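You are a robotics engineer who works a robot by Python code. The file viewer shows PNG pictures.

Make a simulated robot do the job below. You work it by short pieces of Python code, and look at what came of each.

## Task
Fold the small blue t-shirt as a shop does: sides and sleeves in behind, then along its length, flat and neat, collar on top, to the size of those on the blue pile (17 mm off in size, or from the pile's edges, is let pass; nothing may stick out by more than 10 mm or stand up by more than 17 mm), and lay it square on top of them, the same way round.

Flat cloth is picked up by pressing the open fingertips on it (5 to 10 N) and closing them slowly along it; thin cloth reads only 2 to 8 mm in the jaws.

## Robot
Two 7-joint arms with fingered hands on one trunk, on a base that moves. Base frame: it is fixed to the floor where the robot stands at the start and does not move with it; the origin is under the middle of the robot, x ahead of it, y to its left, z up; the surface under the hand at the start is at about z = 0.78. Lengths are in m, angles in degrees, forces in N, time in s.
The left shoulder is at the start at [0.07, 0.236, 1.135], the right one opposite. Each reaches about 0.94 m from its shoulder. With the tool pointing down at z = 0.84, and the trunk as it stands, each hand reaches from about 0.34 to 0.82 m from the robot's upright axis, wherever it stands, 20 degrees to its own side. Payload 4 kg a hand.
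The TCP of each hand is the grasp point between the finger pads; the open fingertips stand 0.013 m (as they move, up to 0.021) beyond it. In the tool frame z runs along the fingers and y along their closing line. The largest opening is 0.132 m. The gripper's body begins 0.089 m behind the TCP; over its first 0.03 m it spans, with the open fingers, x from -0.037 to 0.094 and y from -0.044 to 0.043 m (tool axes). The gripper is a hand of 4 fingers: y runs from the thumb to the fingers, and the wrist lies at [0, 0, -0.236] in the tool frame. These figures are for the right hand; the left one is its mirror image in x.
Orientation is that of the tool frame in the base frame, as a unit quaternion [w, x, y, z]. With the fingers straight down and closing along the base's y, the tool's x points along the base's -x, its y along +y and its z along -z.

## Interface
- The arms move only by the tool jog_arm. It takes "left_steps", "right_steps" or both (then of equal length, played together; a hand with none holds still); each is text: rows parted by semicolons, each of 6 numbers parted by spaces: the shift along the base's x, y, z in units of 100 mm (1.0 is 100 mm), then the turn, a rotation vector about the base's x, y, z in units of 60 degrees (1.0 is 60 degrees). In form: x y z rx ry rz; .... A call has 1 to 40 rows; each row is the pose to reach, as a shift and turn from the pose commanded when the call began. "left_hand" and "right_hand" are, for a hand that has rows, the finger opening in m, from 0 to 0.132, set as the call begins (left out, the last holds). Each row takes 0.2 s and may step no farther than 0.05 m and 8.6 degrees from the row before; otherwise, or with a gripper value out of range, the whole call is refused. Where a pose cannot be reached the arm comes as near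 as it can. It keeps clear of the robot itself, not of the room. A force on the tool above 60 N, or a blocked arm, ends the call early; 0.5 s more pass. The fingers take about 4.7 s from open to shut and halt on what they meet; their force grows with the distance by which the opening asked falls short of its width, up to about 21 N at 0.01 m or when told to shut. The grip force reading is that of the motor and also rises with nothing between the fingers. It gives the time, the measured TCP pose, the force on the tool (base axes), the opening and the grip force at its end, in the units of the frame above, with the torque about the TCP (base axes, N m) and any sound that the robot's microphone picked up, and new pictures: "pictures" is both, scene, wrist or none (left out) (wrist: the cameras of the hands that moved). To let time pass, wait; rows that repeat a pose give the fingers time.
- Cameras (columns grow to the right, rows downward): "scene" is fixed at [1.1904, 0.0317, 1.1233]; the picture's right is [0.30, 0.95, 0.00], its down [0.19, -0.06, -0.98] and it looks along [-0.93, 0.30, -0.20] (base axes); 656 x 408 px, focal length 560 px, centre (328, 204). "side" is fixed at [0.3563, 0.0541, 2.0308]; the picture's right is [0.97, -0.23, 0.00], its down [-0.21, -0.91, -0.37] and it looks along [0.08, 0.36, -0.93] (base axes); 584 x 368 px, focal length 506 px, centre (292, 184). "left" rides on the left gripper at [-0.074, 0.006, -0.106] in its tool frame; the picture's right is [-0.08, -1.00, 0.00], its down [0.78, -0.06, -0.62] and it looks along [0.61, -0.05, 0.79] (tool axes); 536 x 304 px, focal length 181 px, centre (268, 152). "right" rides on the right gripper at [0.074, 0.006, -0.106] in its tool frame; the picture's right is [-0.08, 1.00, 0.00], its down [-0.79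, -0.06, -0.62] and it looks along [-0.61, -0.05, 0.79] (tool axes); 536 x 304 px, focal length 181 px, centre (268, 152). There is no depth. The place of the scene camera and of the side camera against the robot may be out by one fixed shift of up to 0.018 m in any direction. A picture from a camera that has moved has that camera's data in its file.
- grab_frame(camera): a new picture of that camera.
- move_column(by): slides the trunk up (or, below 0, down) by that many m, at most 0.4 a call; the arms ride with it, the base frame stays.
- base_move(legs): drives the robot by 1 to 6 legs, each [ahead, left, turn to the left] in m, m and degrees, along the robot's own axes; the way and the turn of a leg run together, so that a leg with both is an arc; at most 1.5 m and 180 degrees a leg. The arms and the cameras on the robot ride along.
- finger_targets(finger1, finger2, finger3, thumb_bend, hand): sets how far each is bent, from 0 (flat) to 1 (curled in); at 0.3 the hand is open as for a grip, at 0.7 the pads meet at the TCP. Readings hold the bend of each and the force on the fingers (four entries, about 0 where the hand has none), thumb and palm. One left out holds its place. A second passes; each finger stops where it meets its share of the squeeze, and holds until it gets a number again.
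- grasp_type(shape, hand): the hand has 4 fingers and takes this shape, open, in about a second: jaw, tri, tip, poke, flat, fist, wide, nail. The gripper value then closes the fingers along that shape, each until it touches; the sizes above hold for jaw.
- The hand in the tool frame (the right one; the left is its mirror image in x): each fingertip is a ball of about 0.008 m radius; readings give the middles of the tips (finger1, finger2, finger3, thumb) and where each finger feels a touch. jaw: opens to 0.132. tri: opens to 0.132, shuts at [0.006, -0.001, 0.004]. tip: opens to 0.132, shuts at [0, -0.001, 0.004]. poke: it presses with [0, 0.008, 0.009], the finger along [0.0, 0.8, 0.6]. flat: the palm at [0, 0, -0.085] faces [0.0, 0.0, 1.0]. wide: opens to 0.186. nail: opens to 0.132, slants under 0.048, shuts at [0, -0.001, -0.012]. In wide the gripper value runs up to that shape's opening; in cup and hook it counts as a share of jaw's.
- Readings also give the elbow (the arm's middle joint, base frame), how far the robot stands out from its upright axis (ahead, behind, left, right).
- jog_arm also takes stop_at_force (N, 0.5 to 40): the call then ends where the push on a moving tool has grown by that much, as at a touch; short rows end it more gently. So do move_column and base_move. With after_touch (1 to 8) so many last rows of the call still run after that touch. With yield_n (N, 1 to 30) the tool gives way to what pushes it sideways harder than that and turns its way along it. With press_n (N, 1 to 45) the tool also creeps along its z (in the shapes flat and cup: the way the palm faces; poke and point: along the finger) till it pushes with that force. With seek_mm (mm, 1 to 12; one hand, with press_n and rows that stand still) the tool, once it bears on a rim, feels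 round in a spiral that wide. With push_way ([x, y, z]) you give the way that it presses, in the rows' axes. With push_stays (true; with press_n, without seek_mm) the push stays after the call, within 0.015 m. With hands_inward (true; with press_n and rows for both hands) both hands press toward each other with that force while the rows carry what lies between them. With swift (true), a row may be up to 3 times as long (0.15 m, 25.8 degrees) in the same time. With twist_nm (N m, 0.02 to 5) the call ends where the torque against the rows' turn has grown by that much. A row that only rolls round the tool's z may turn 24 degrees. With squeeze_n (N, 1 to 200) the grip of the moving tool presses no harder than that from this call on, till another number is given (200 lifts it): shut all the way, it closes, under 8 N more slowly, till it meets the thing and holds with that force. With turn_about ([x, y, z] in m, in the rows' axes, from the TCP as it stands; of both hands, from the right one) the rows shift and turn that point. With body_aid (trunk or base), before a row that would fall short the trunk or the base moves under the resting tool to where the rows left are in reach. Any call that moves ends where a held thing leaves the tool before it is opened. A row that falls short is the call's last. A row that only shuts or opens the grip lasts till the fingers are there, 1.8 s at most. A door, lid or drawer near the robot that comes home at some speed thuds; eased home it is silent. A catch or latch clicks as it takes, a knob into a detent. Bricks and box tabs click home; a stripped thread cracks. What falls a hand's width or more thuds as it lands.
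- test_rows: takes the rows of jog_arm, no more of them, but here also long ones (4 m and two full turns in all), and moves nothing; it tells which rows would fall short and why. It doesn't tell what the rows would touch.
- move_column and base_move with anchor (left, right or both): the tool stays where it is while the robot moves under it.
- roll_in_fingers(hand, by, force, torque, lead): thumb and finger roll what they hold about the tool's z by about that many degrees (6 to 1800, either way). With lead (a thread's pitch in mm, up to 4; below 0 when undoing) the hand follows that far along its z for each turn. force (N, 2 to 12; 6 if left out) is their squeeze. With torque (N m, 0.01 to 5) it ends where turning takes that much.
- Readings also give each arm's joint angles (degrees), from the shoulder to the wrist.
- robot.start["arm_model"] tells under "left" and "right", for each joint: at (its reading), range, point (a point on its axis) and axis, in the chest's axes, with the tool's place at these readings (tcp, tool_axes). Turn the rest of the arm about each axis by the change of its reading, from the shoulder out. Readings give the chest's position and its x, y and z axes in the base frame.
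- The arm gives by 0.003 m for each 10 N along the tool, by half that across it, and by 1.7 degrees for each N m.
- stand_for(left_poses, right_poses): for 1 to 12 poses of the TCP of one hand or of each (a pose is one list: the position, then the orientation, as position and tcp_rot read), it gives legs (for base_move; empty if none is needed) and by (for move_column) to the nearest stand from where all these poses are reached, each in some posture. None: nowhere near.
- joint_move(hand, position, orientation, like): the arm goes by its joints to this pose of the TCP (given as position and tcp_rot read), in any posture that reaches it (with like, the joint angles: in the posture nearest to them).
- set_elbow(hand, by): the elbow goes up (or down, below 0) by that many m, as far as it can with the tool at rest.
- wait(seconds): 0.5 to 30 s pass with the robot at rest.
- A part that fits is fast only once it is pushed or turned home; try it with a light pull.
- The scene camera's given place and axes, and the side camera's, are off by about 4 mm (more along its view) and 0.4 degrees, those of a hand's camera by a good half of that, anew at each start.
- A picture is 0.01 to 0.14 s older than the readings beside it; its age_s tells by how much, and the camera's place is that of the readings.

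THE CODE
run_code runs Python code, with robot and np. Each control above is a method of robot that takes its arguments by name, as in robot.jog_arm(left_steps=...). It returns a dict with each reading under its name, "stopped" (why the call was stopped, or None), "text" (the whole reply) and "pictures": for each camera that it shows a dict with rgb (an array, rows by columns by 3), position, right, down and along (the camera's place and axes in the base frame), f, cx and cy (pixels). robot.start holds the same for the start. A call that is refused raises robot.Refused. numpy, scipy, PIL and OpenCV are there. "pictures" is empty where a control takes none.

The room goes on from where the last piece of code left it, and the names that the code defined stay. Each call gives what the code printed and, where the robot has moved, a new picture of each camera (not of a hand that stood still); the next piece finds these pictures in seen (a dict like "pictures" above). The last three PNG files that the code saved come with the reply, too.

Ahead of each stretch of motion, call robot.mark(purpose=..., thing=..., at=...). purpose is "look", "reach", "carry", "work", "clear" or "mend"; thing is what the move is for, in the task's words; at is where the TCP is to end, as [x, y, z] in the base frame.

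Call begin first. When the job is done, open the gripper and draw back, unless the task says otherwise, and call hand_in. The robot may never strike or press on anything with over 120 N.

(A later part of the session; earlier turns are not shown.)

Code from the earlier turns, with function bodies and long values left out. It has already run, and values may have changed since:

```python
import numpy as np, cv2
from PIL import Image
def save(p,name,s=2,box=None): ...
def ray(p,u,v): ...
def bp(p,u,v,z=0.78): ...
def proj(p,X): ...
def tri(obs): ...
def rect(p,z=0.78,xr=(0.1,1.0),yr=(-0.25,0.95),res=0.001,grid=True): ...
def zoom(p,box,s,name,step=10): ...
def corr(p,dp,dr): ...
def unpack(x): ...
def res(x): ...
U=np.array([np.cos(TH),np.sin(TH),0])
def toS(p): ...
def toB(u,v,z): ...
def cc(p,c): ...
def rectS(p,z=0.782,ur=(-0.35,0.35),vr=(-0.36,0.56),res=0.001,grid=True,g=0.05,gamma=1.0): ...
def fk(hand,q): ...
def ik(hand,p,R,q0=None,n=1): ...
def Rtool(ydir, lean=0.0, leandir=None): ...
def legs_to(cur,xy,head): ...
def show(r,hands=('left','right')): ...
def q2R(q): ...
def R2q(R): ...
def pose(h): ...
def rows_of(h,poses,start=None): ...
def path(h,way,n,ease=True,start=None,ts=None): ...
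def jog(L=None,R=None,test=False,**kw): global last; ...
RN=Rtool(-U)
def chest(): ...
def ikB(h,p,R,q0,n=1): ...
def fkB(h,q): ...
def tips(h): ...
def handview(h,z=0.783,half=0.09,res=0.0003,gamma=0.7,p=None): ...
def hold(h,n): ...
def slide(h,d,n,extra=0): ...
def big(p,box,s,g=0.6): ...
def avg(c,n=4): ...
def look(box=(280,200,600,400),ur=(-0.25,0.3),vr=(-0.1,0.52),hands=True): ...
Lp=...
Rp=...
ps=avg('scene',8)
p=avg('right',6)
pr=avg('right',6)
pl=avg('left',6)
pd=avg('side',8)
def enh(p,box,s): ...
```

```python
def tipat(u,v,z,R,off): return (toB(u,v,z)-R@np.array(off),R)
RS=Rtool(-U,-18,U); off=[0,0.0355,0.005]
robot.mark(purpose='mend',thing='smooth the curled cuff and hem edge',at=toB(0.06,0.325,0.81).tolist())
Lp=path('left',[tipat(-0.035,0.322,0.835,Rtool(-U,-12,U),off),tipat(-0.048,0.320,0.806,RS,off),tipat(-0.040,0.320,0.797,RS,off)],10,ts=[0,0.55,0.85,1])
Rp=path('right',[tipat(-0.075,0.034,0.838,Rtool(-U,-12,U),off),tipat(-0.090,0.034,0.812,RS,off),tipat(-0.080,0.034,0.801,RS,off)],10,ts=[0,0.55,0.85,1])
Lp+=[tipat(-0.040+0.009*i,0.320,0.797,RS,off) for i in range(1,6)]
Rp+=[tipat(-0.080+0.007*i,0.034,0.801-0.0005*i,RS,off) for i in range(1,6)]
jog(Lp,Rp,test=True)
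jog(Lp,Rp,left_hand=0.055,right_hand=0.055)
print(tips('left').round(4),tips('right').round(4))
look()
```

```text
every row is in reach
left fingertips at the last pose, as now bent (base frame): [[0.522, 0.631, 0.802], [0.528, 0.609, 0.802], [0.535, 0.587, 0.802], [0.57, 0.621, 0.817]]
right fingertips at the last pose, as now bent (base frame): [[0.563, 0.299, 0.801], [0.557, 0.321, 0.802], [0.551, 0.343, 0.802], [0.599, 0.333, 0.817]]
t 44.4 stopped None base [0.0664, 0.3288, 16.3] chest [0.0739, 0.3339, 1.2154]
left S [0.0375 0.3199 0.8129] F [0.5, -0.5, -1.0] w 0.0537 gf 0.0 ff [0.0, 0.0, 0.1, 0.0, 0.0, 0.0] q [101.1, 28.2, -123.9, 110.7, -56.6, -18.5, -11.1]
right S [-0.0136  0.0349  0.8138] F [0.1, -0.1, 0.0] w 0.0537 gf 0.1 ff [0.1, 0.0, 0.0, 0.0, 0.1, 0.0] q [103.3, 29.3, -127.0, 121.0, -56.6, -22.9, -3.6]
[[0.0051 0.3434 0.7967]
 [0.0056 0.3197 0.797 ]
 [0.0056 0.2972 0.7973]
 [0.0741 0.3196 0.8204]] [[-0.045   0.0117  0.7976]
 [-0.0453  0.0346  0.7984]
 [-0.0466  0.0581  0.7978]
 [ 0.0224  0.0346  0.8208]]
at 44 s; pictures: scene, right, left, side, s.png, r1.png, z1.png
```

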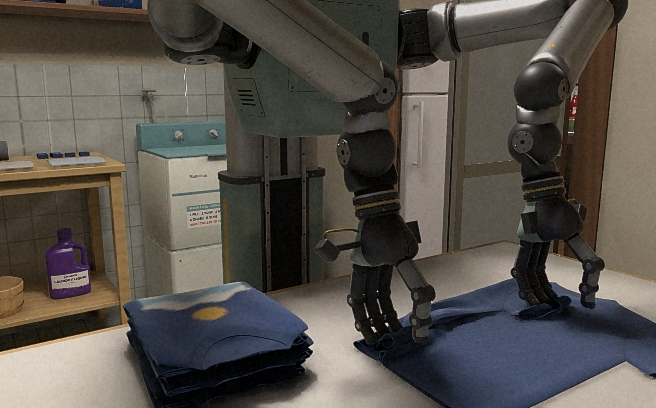

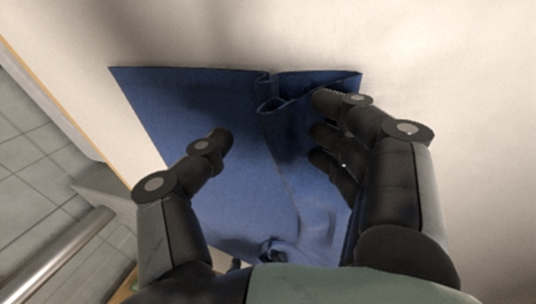

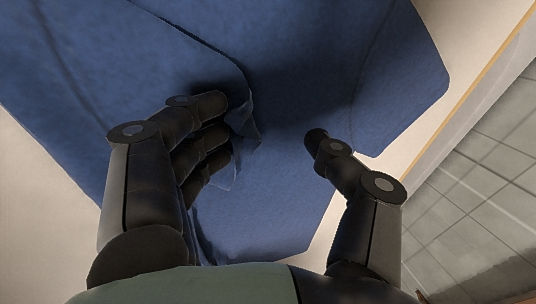

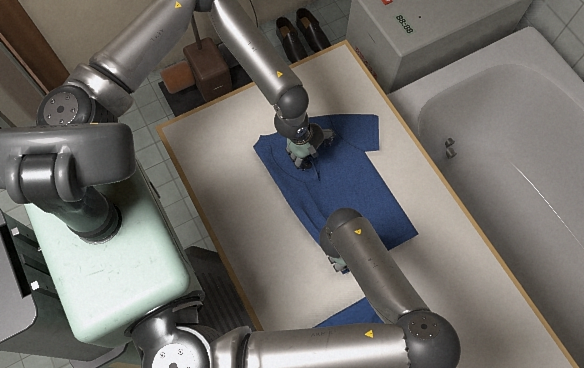

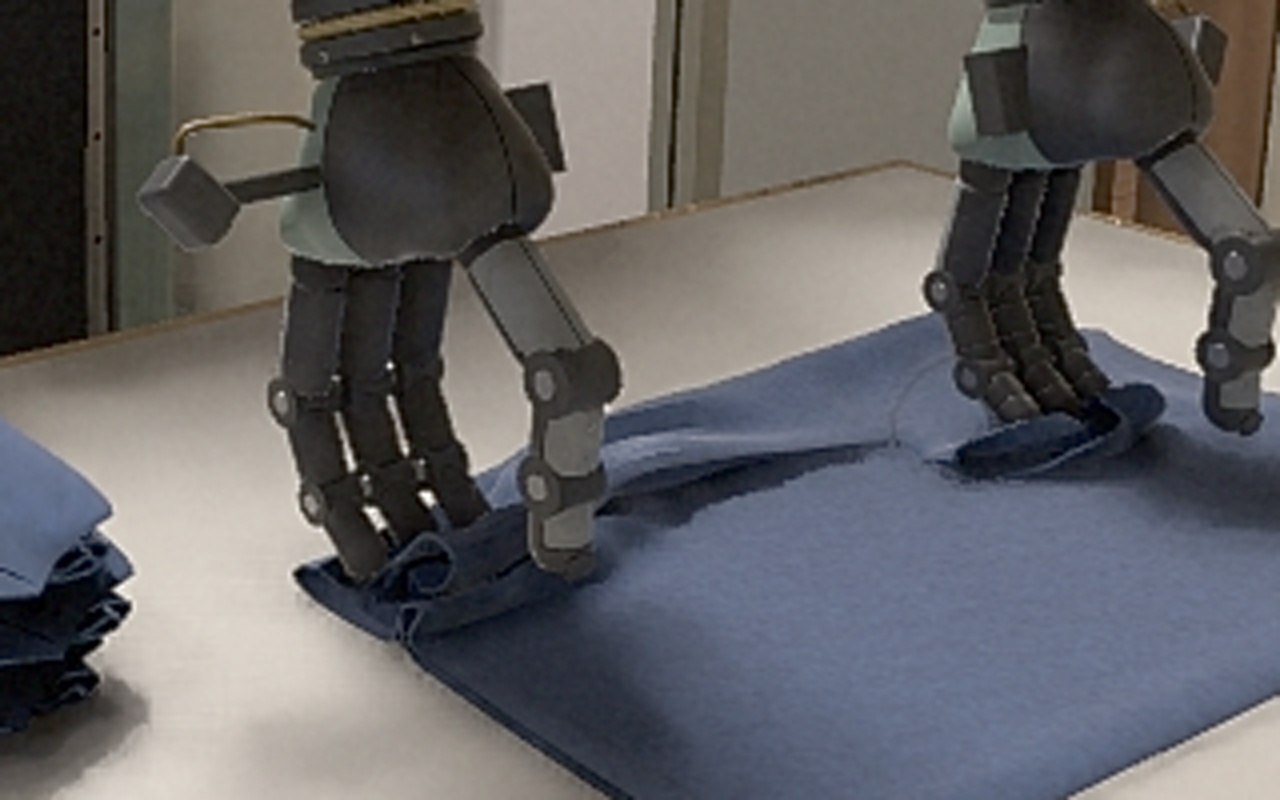

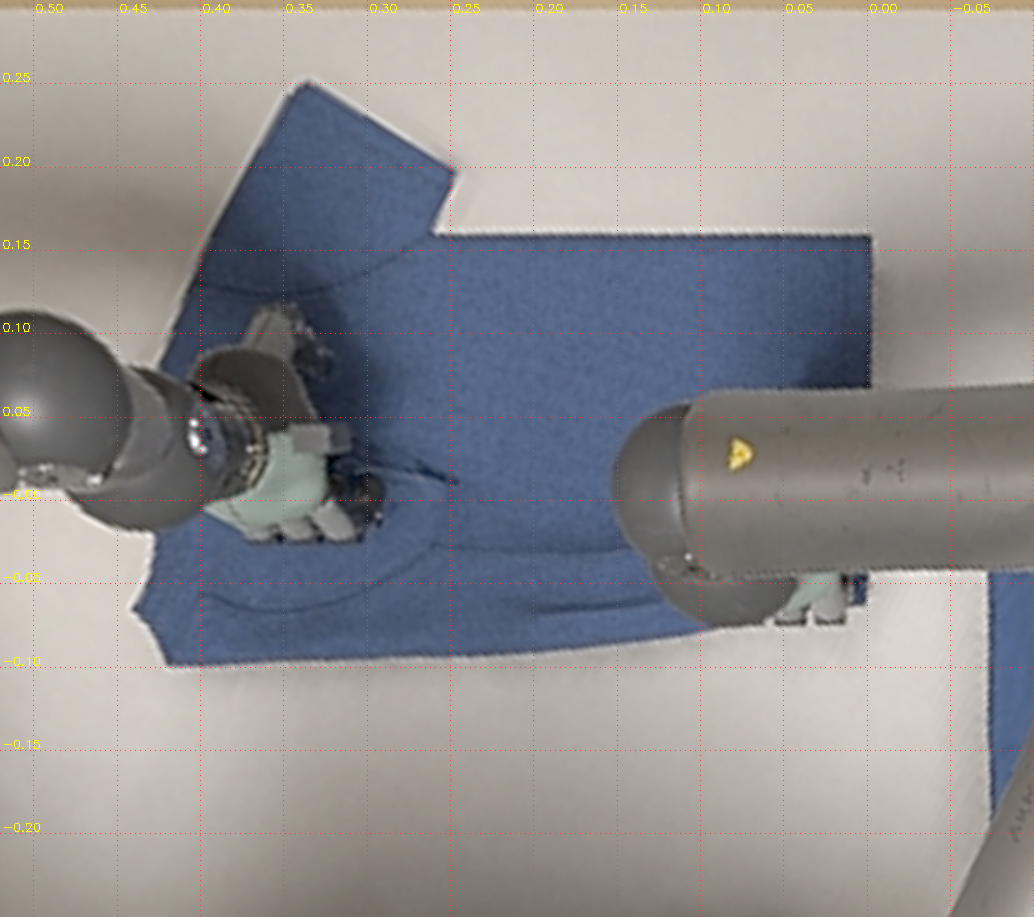

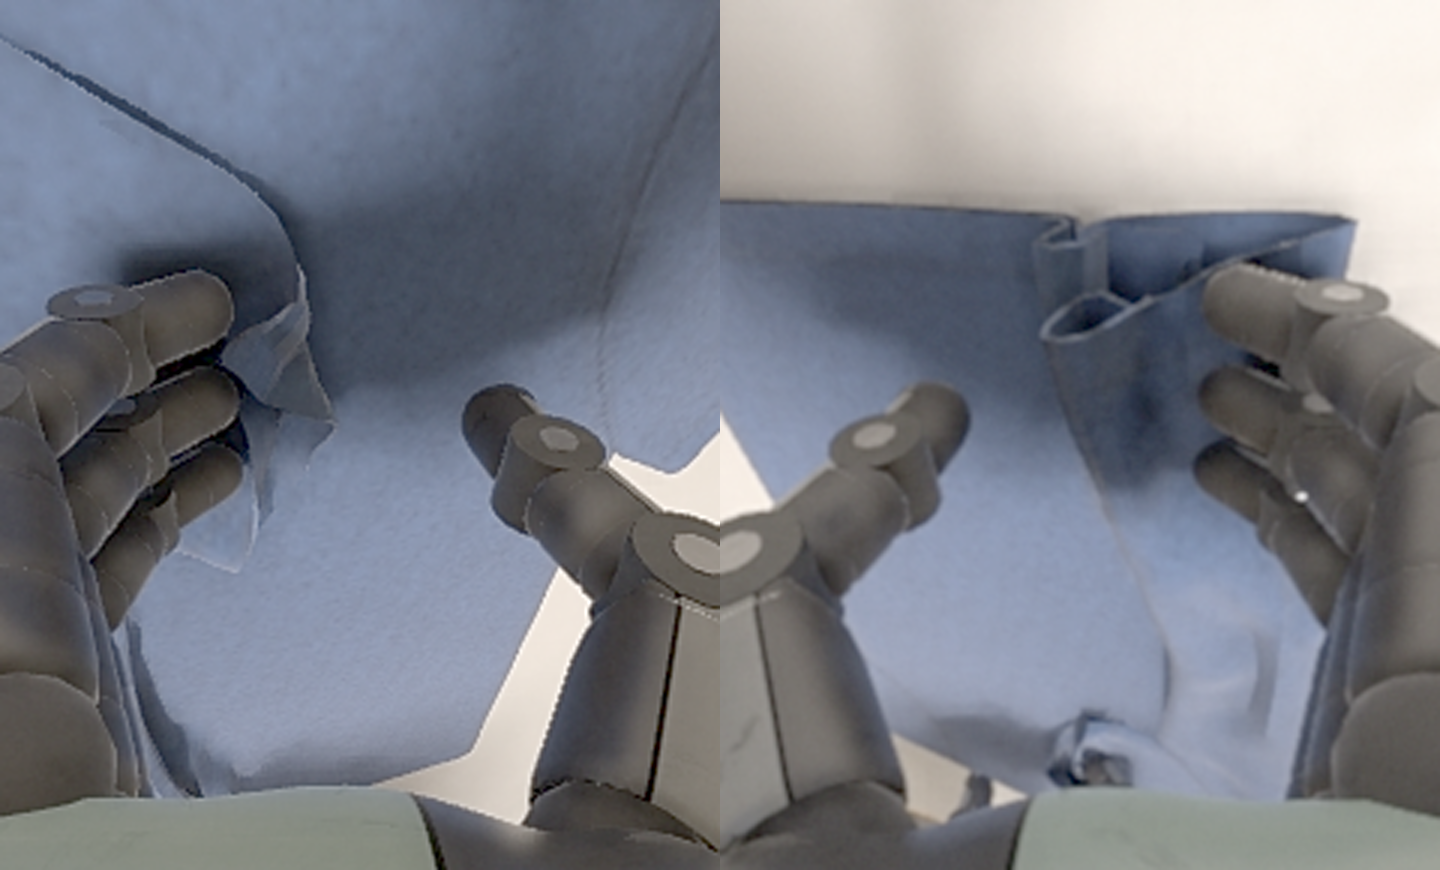

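```python
robot.mark(purpose='mend',thing='smooth the cuff and spread the pleat at the hem',at=toB(-0.01,0.035,0.797).tolist())
Lp=[tipat(0.0055+0.007*i,0.320,0.797+0.0001*i,RS,off) for i in range(1,8)]
Rp=[tipat(-0.0455,0.0346,0.7984-0.0045*i/7,Rtool(-U,-18+19.5*i/7,U),off) for i in range(1,8)]
jog(Lp,Rp)
print(tips('left').round(4),tips('right').round(4))
look()
```

```text
t 46.3 stopped None base [0.0664, 0.3289, 16.3] chest [0.0741, 0.334, 1.2154]
left S [0.0864 0.3198 0.8132] F [0.8, -0.6, -1.1] w 0.0537 gf 0.1 ff [0.0, 0.0, 0.0, 0.0, 0.0, 0.0] q [100.7, 25.9, -124.1, 100.8, -54.1, -13.0, -17.8]
right S [-0.01    0.0336  0.7981] F [0.0, 0.0, 0.7] w 0.054 gf 0.1 ff [0.1, 0.1, 0.0, 0.0, 0.0, 0.0] q [101.5, 26.0, -125.7, 104.4, -58.4, 3.7, -13.7]
[[0.0542 0.3435 0.797 ]
 [0.0545 0.3198 0.7974]
 [0.0544 0.2973 0.7977]
 [0.1231 0.3191 0.8206]] [[-0.045   0.0104  0.7933]
 [-0.0461  0.0336  0.794 ]
 [-0.0464  0.0568  0.7937]
 [ 0.0263  0.0332  0.7929]]
at 46 s; pictures: scene, right, left, side, s.png, r1.png, z1.png
```

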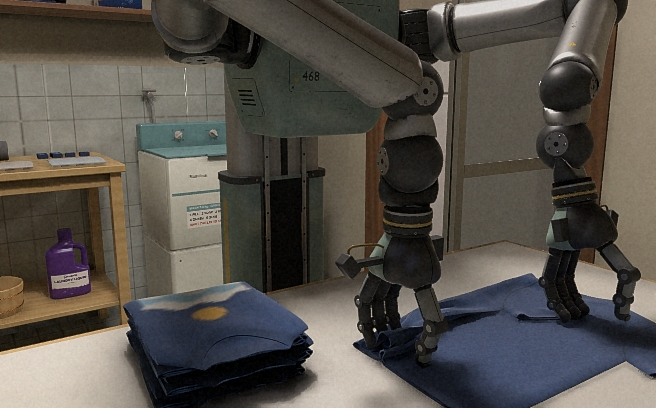

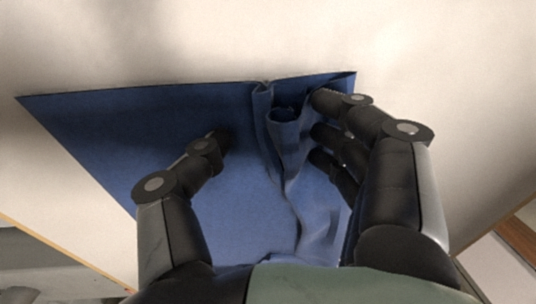

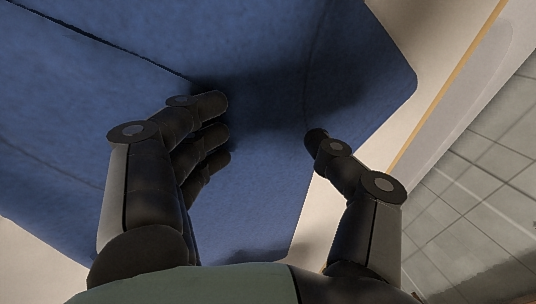

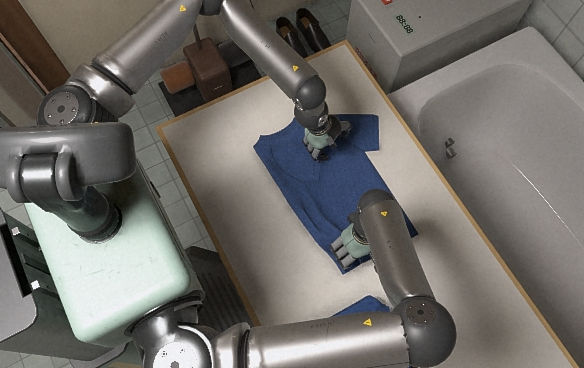

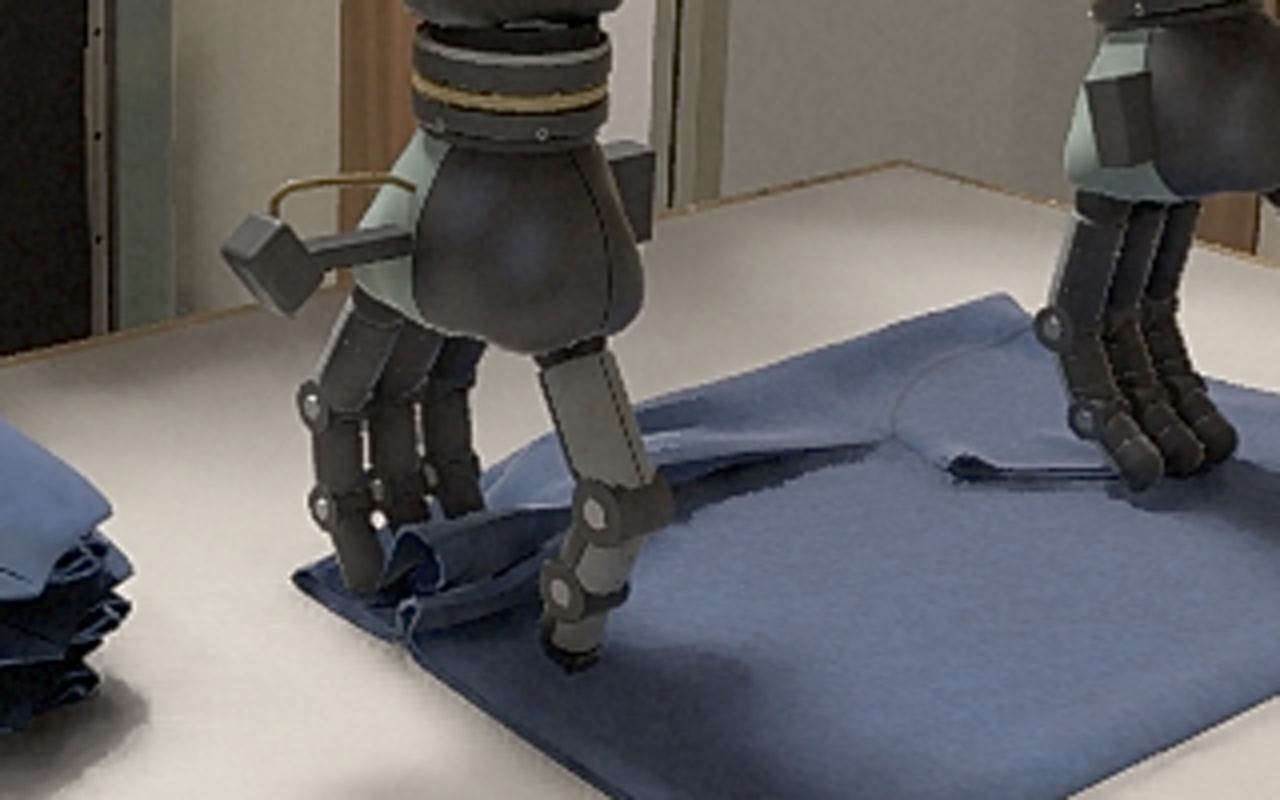

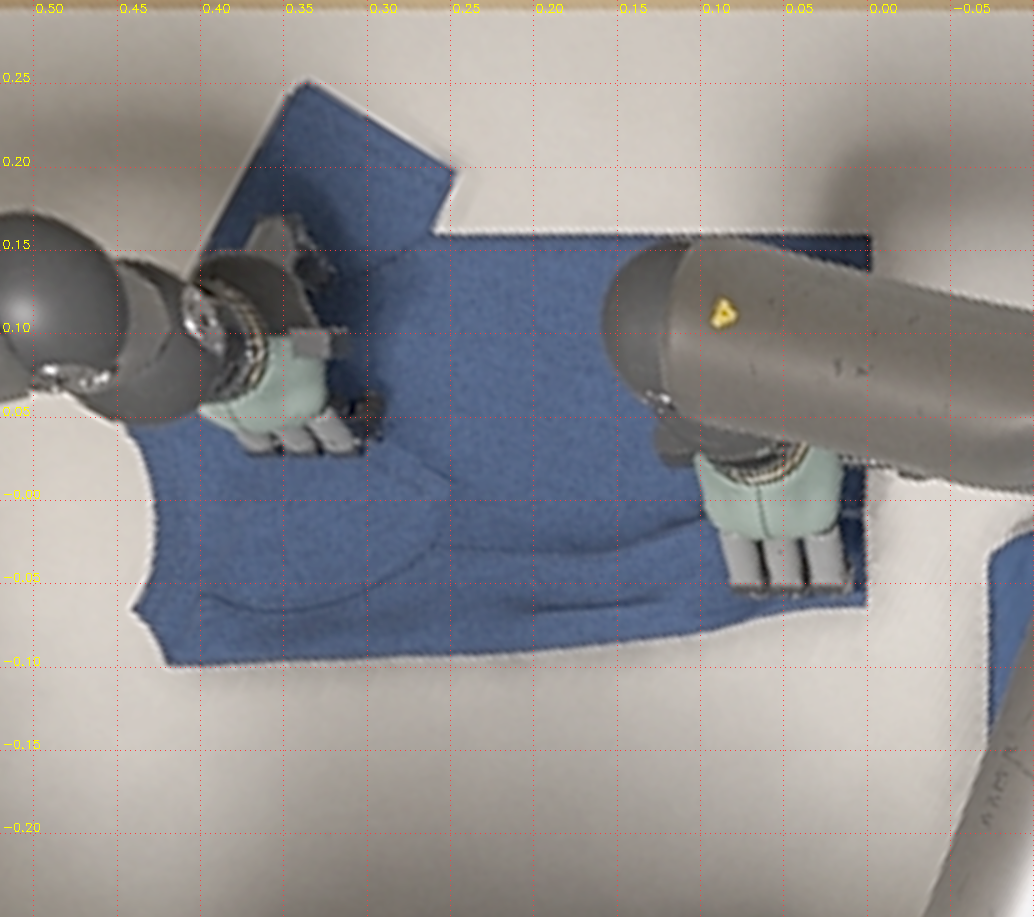

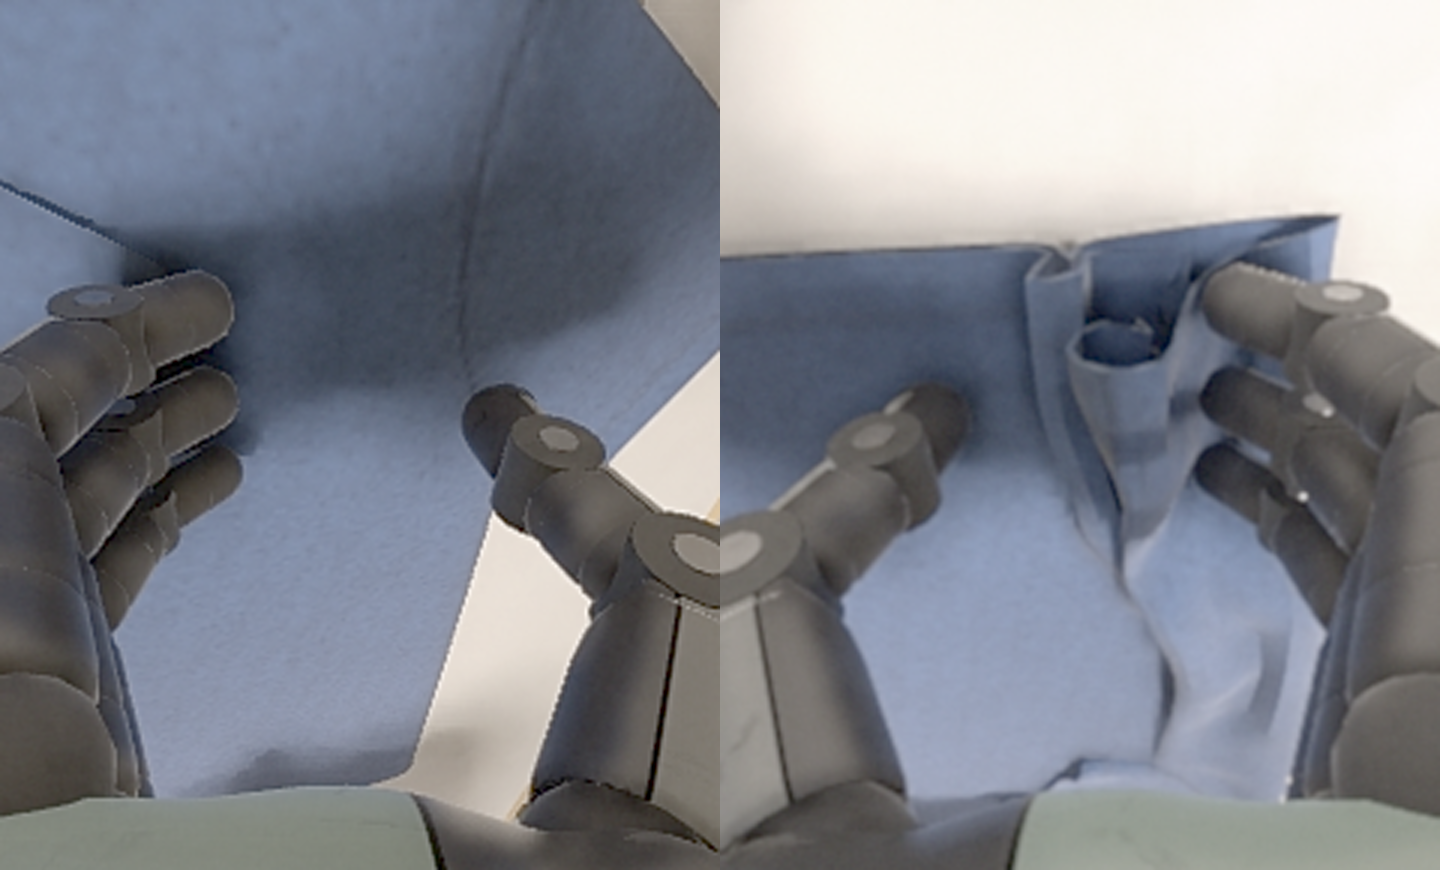

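```python
jog(None,hold('right',3),press_n=4)
jog(None,slide('right',-U*0.014,4,2),press_n=4,right_hand=0.083)
print(tips('right').round(4))
look()
```

```text
t 47.0 stopped None base [0.0664, 0.3288, 16.3] chest [0.074, 0.334, 1.2154]
left S [0.0864 0.3198 0.8133] F [1.0, -0.3, -1.0] w 0.0537 gf 0.0 ff [0.1, 0.1, 0.0, 0.1, 0.0, 0.1] q [100.7, 26.0, -124.1, 100.8, -54.0, -13.1, -17.8]
right S [-0.0099  0.0341  0.7969] F [0.0, -0.5, 1.8] w 0.0543 gf 0.1 ff [0.0, 0.0, 0.1, 0.1, 0.1, 0.0] q [101.4, 25.9, -125.7, 104.3, -58.3, 3.7, -13.8]
t 48.8 stopped None base [0.0664, 0.3288, 16.3] chest [0.0738, 0.334, 1.2154]
left S [0.0864 0.3199 0.8133] F [0.9, -0.2, -0.9] w 0.0537 gf 0.1 ff [0.0, 0.1, 0.0, 0.0, 0.0, 0.1] q [100.7, 26.0, -124.1, 100.8, -54.0, -13.1, -17.8]
right S [-0.0225  0.0347  0.7958] F [1.3, 0.4, 5.5] w 0.0786 gf 4.5 ff [0.1, 0.0, 0.1, 0.0, 0.1, 0.0] q [101.2, 26.8, -125.5, 107.1, -58.3, 1.9, -12.3]
[[-0.0666  0.0119  0.7915]
 [-0.0699  0.0347  0.7906]
 [-0.0701  0.0571  0.7914]
 [ 0.0203  0.0339  0.7924]]
at 49 s; pictures: scene, right, side, s.png, r1.png, z1.png
```

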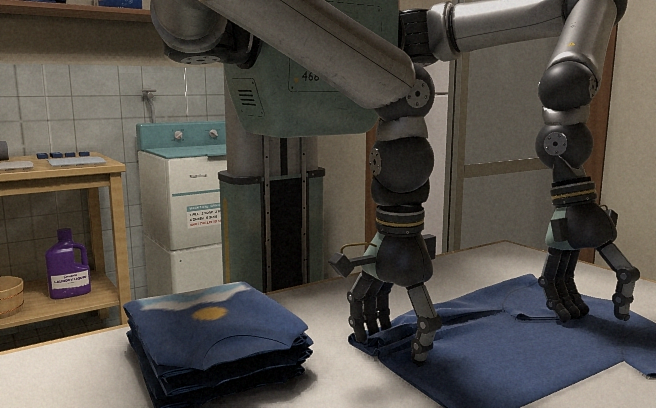

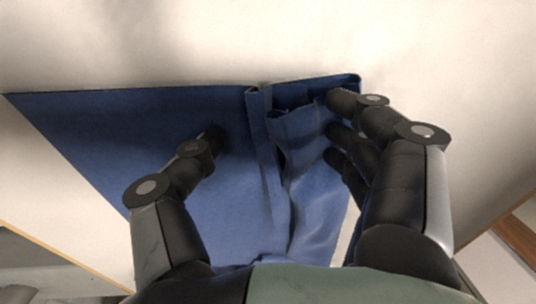

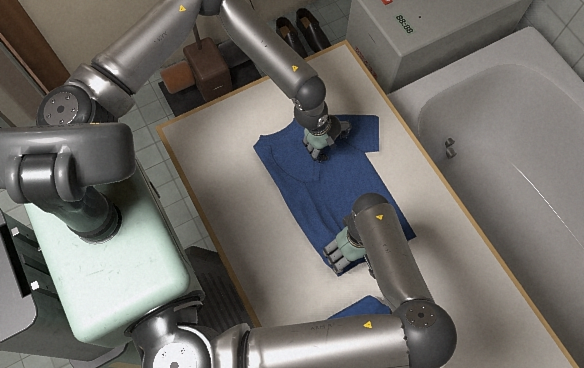

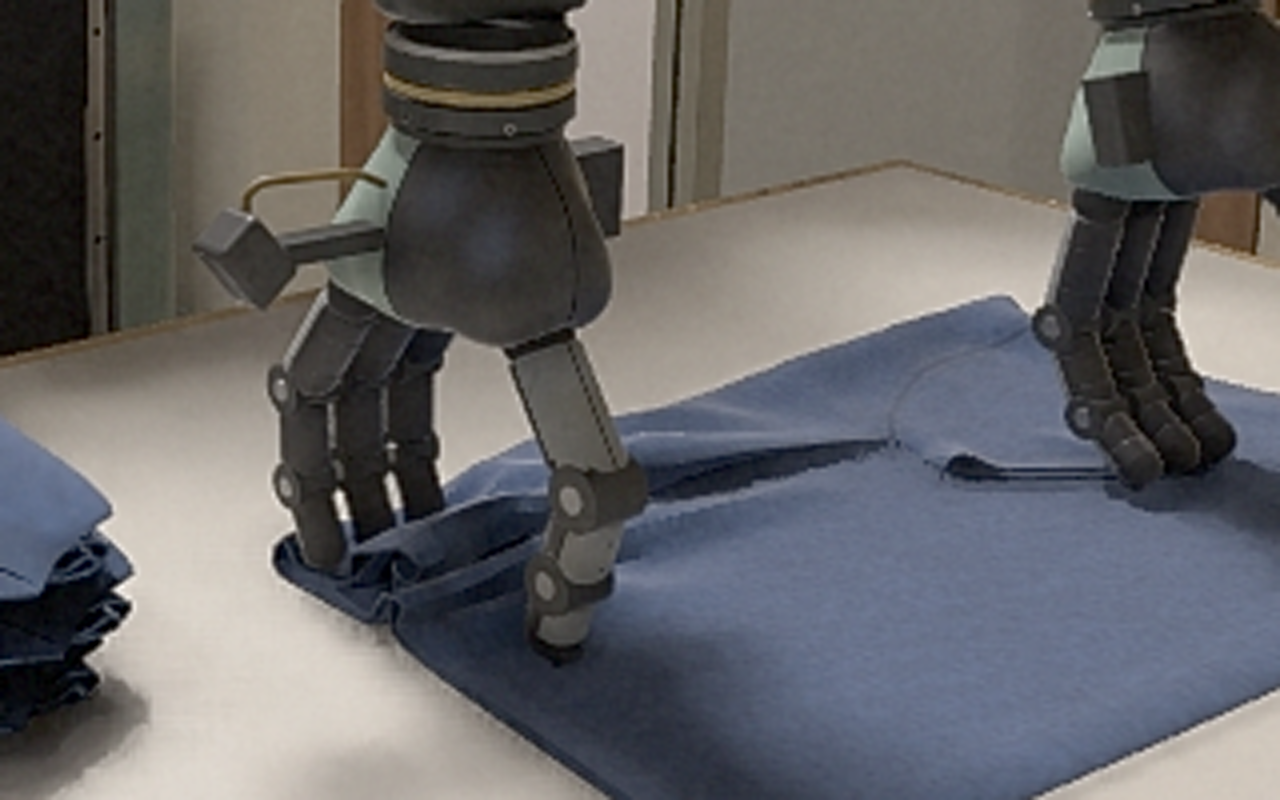

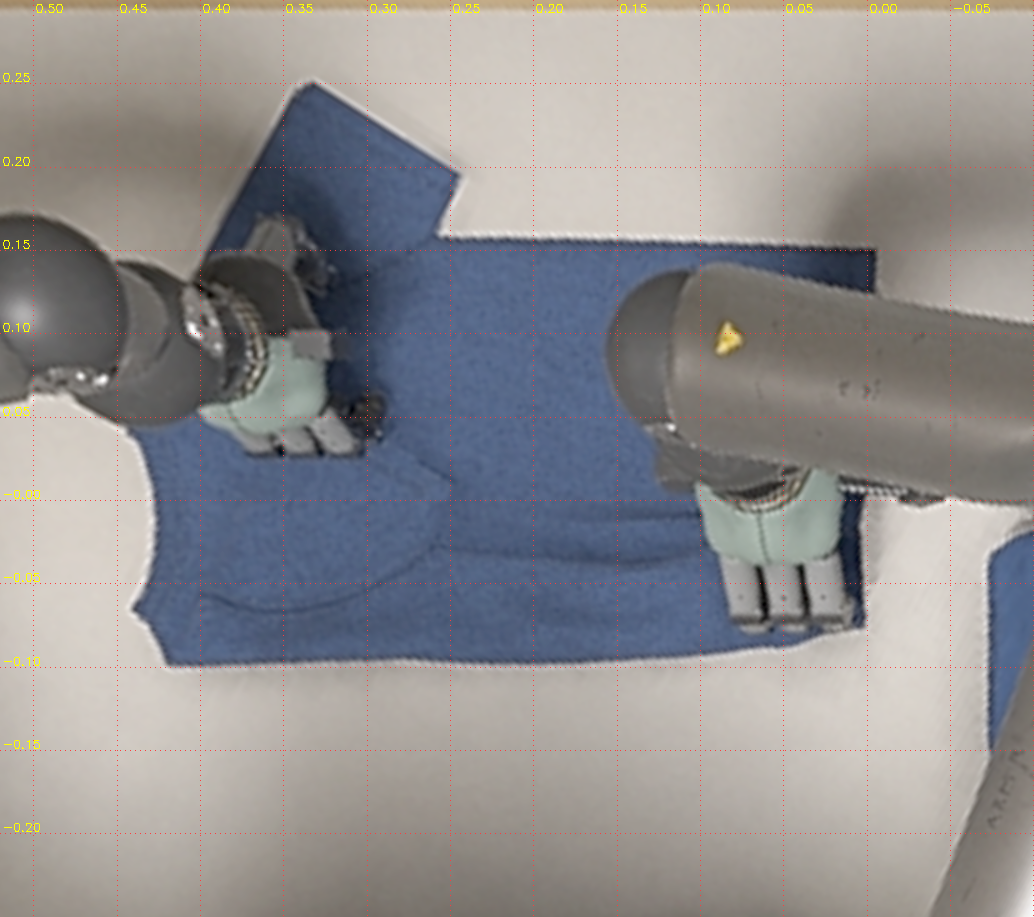

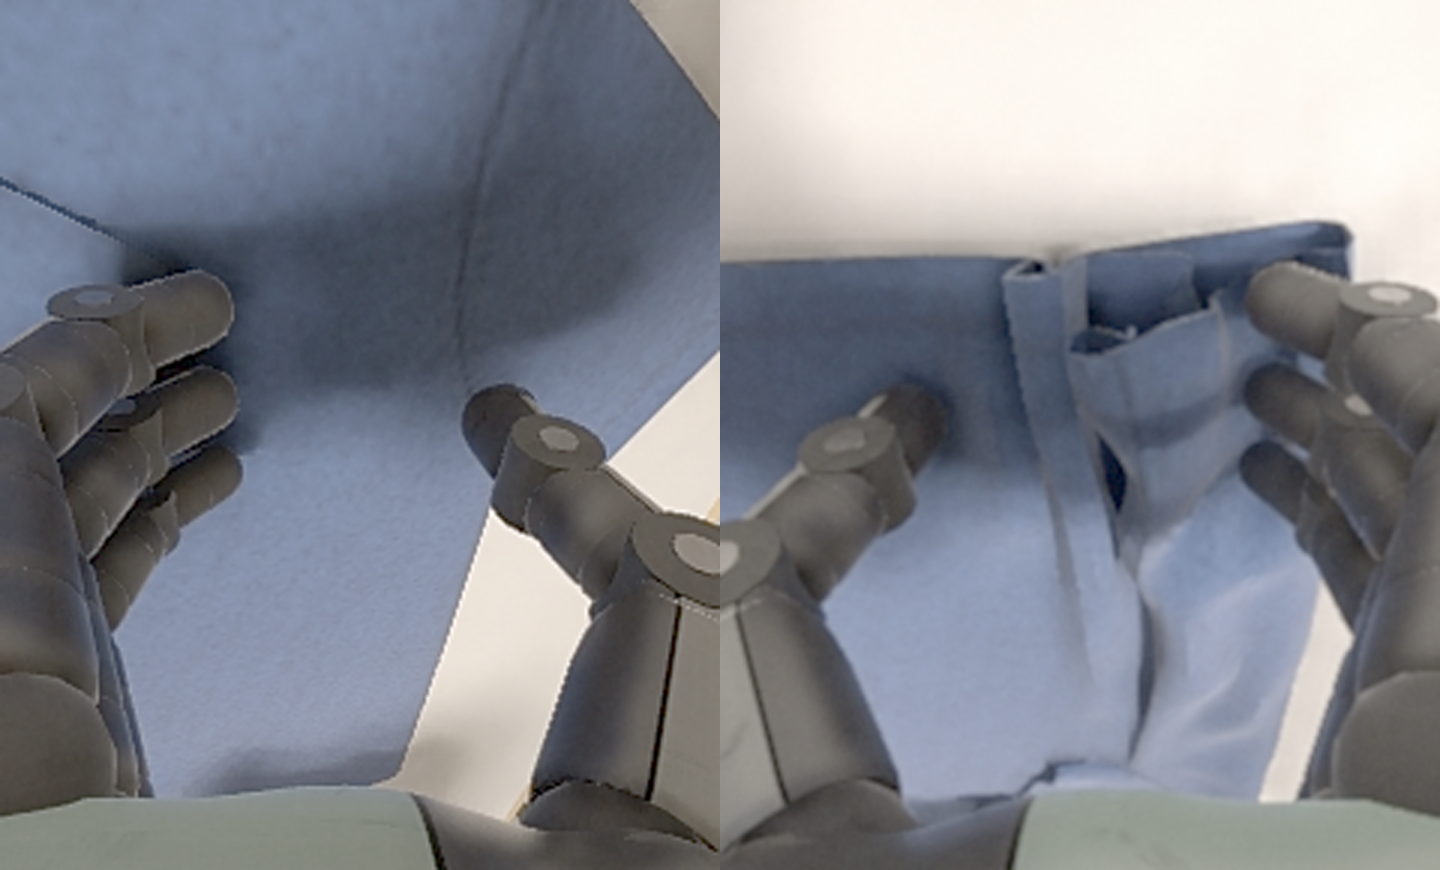

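```python
robot.mark(purpose='reach',thing='far hem corner of the small blue t-shirt',at=toB(0.127,0.010,0.81).tolist())
Rp=path('right',[(toB(-0.020,0.034,0.825),RN),(toB(0.06,0.018,0.845),RN),(toB(0.127,0.010,0.825),RN),(toB(0.127,0.010,0.810),RN)],16,ts=[0,0.15,0.42,0.72,1])
Lp=path('left',[tipat(0.055,0.315,0.825,RS,off),tipat(0.0,0.20,0.85,RS,off),tipat(-0.066,0.05,0.835,RS,off),tipat(-0.068,0.033,0.812,RS,off)],16,ts=[0,0.15,0.45,0.8,1])
jog(Lp,Rp,test=True)
jog(Lp,Rp,right_hand=0.026)
print(tips('left').round(4),tips('right').round(4))
look(hands=False)
Image.fromarray(np.hstack([handview('left',p=avg('left')),handview('right',p=avg('right'))])).save('z1.png')
```

```text
every row is in reach
left fingertips at the last pose, as now bent (base frame): [[0.518, 0.332, 0.813], [0.524, 0.31, 0.813], [0.53, 0.288, 0.813], [0.589, 0.329, 0.836]]
right fingertips at the last pose, as now bent (base frame): [[0.68, 0.306, 0.803], [0.672, 0.327, 0.803], [0.665, 0.349, 0.803], [0.757, 0.352, 0.805]]
t 50.0 stopped stopped in row 4 (right hand): the held thing left the tool; the commanded pose is now the measured one base [0.0664, 0.3288, 16.3] chest [0.0741, 0.3339, 1.2153]
left S [0.0877 0.3143 0.8394] F [0.8, -0.4, -0.9] w 0.0537 gf 0.1 ff [0.0, 0.1, 0.1, 0.1, 0.0, 0.0] q [103.2, 26.1, -122.3, 102.1, -56.7, -11.2, -16.5]
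right S [-0.0212  0.0333  0.8206] F [0.2, -0.3, -0.1] w 0.0308 gf 0.0 ff [0.0, 0.1, 0.0, 0.0, 0.0, 0.0] q [104.0, 27.8, -124.1, 109.1, -60.5, 3.4, -11.3]
[[0.0555 0.3379 0.8231]
 [0.0558 0.3142 0.8235]
 [0.0557 0.2917 0.8239]
 [0.1244 0.3138 0.8468]] [[-4.540e-02  9.900e-03  8.164e-01]
 [-4.650e-02  3.350e-02  8.154e-01]
 [-4.750e-02  5.600e-02  8.149e-01]
 [ 4.000e-04  3.340e-02  8.174e-01]]
at 50 s; pictures: scene, right, left, side, s.png, r1.png, z1.png
```

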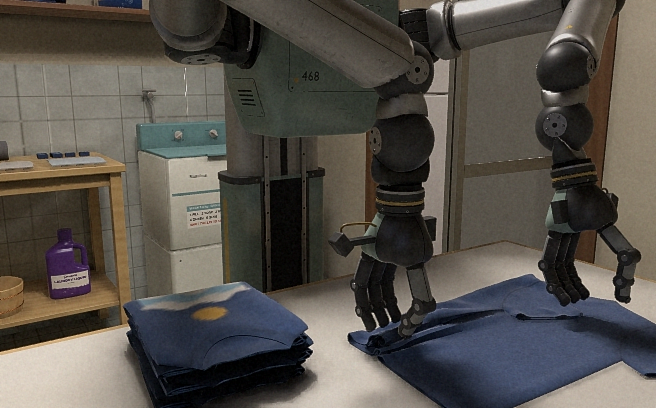

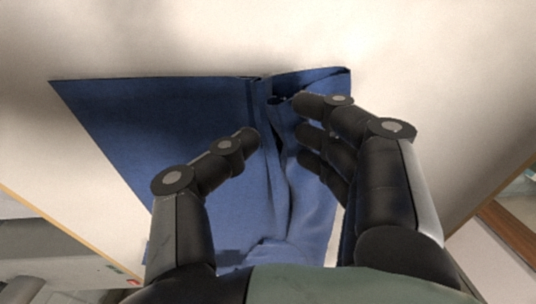

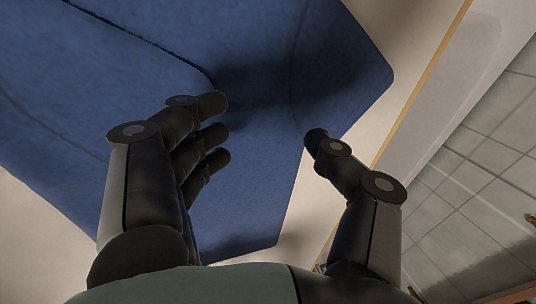

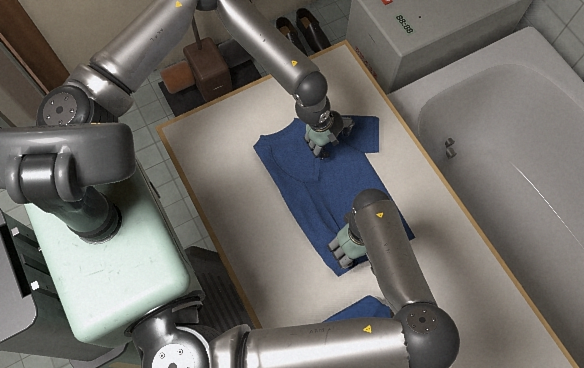

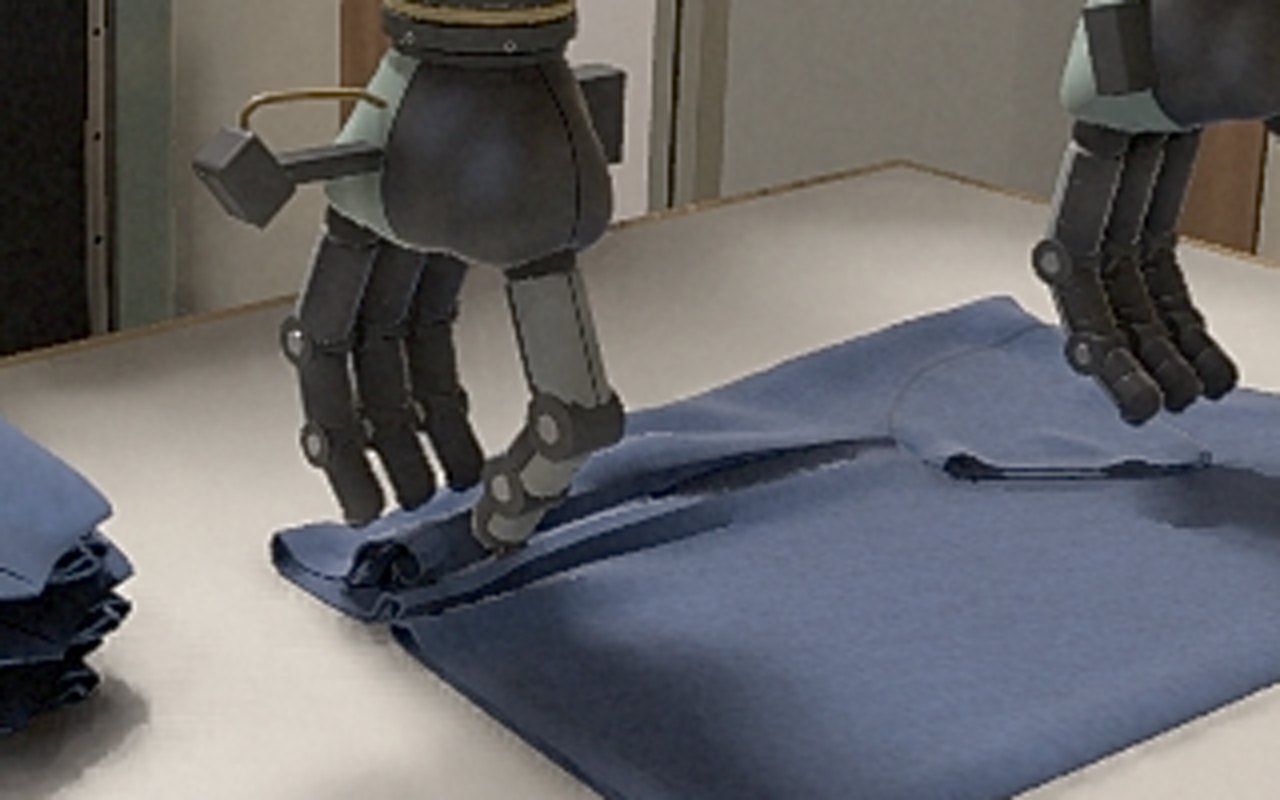

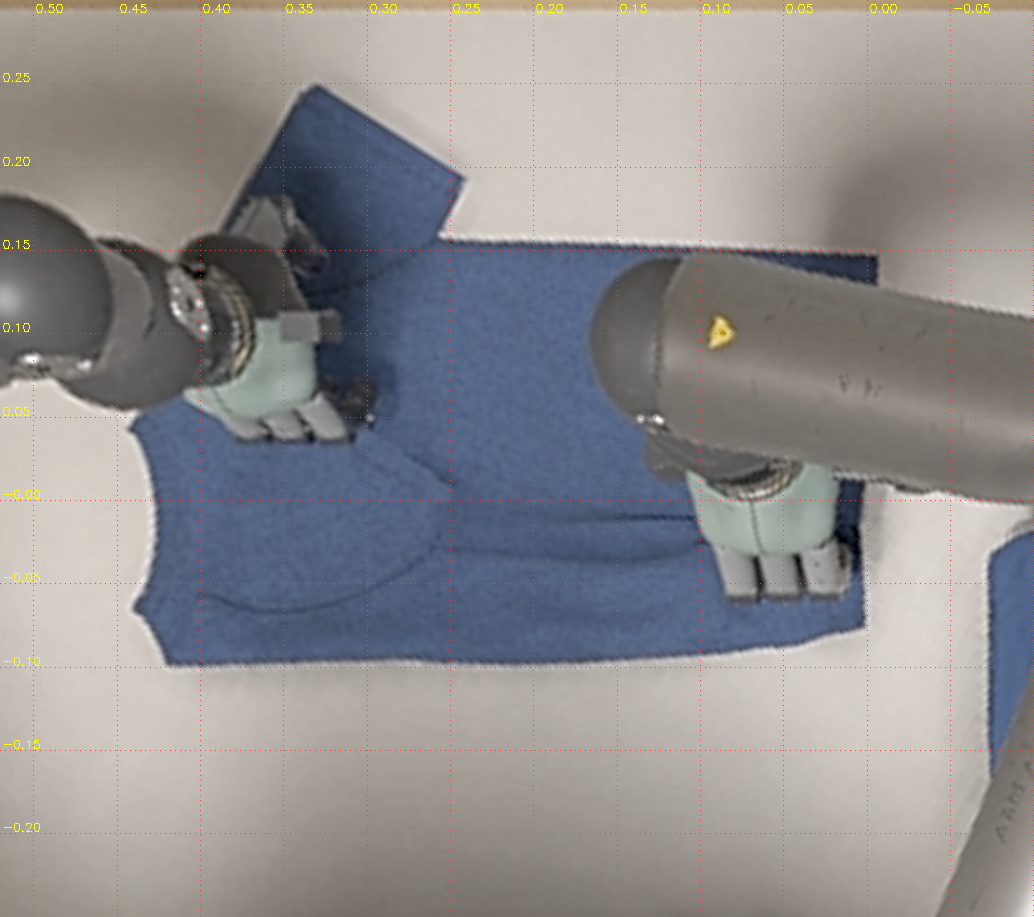

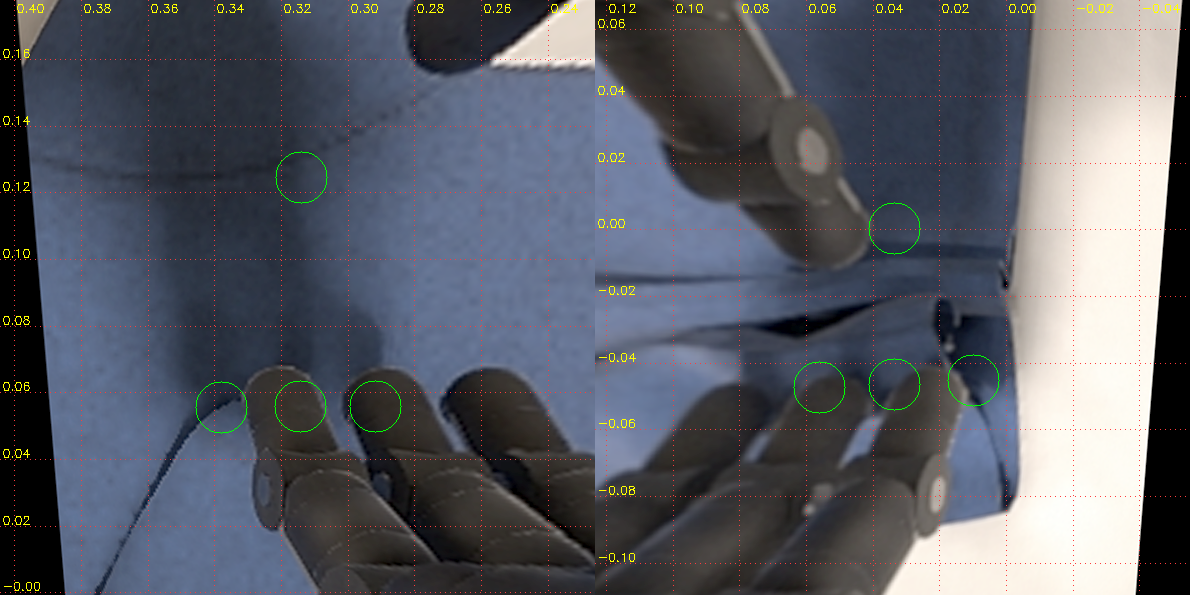

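```python
Rp=path('right',[(toB(0.05,0.02,0.845),RN),(toB(0.122,0.009,0.828),RN),(toB(0.123,0.009,0.810),RN)],14,ts=[0,0.33,0.68,1])
Lp=path('left',[tipat(0.0,0.20,0.85,RS,off),tipat(-0.062,0.05,0.835,RS,off),tipat(-0.064,0.033,0.812,RS,off)],14,ts=[0,0.38,0.78,1])
jog(Lp,Rp,right_hand=0.026)
print(tips('left').round(4),tips('right').round(4))
look(hands=False)
Image.fromarray(np.hstack([handview('left',p=avg('left')),handview('right',p=avg('right'))])).save('z1.png')
```

```text
t 53.4 stopped None base [0.0664, 0.3288, 16.3] chest [0.0744, 0.3333, 1.2146]
left S [-0.0321  0.0331  0.8286] F [0.8, -0.3, -1.0] w 0.0537 gf 0.1 ff [0.1, 0.0, 0.0, 0.0, 0.1, 0.0] q [97.5, -16.4, -112.9, 87.7, -69.6, -9.4, 14.1]
right S [0.1228 0.0087 0.81  ] F [0.0, -0.2, -0.1] w 0.0265 gf 0.1 ff [0.1, 0.0, 0.0, 0.1, 0.0, 0.0] q [98.4, 19.0, -124.7, 73.5, -61.2, 16.2, -33.4]
[[-0.0644  0.0566  0.8124]
 [-0.064   0.0329  0.8128]
 [-0.064   0.0104  0.8131]
 [ 0.0046  0.0326  0.836 ]] [[ 0.1018 -0.014   0.8048]
 [ 0.1023  0.0087  0.8047]
 [ 0.1017  0.0319  0.8051]
 [ 0.1456  0.0089  0.8061]]
at 53 s; pictures: scene, right, left, side, s.png, r1.png, z1.png
```

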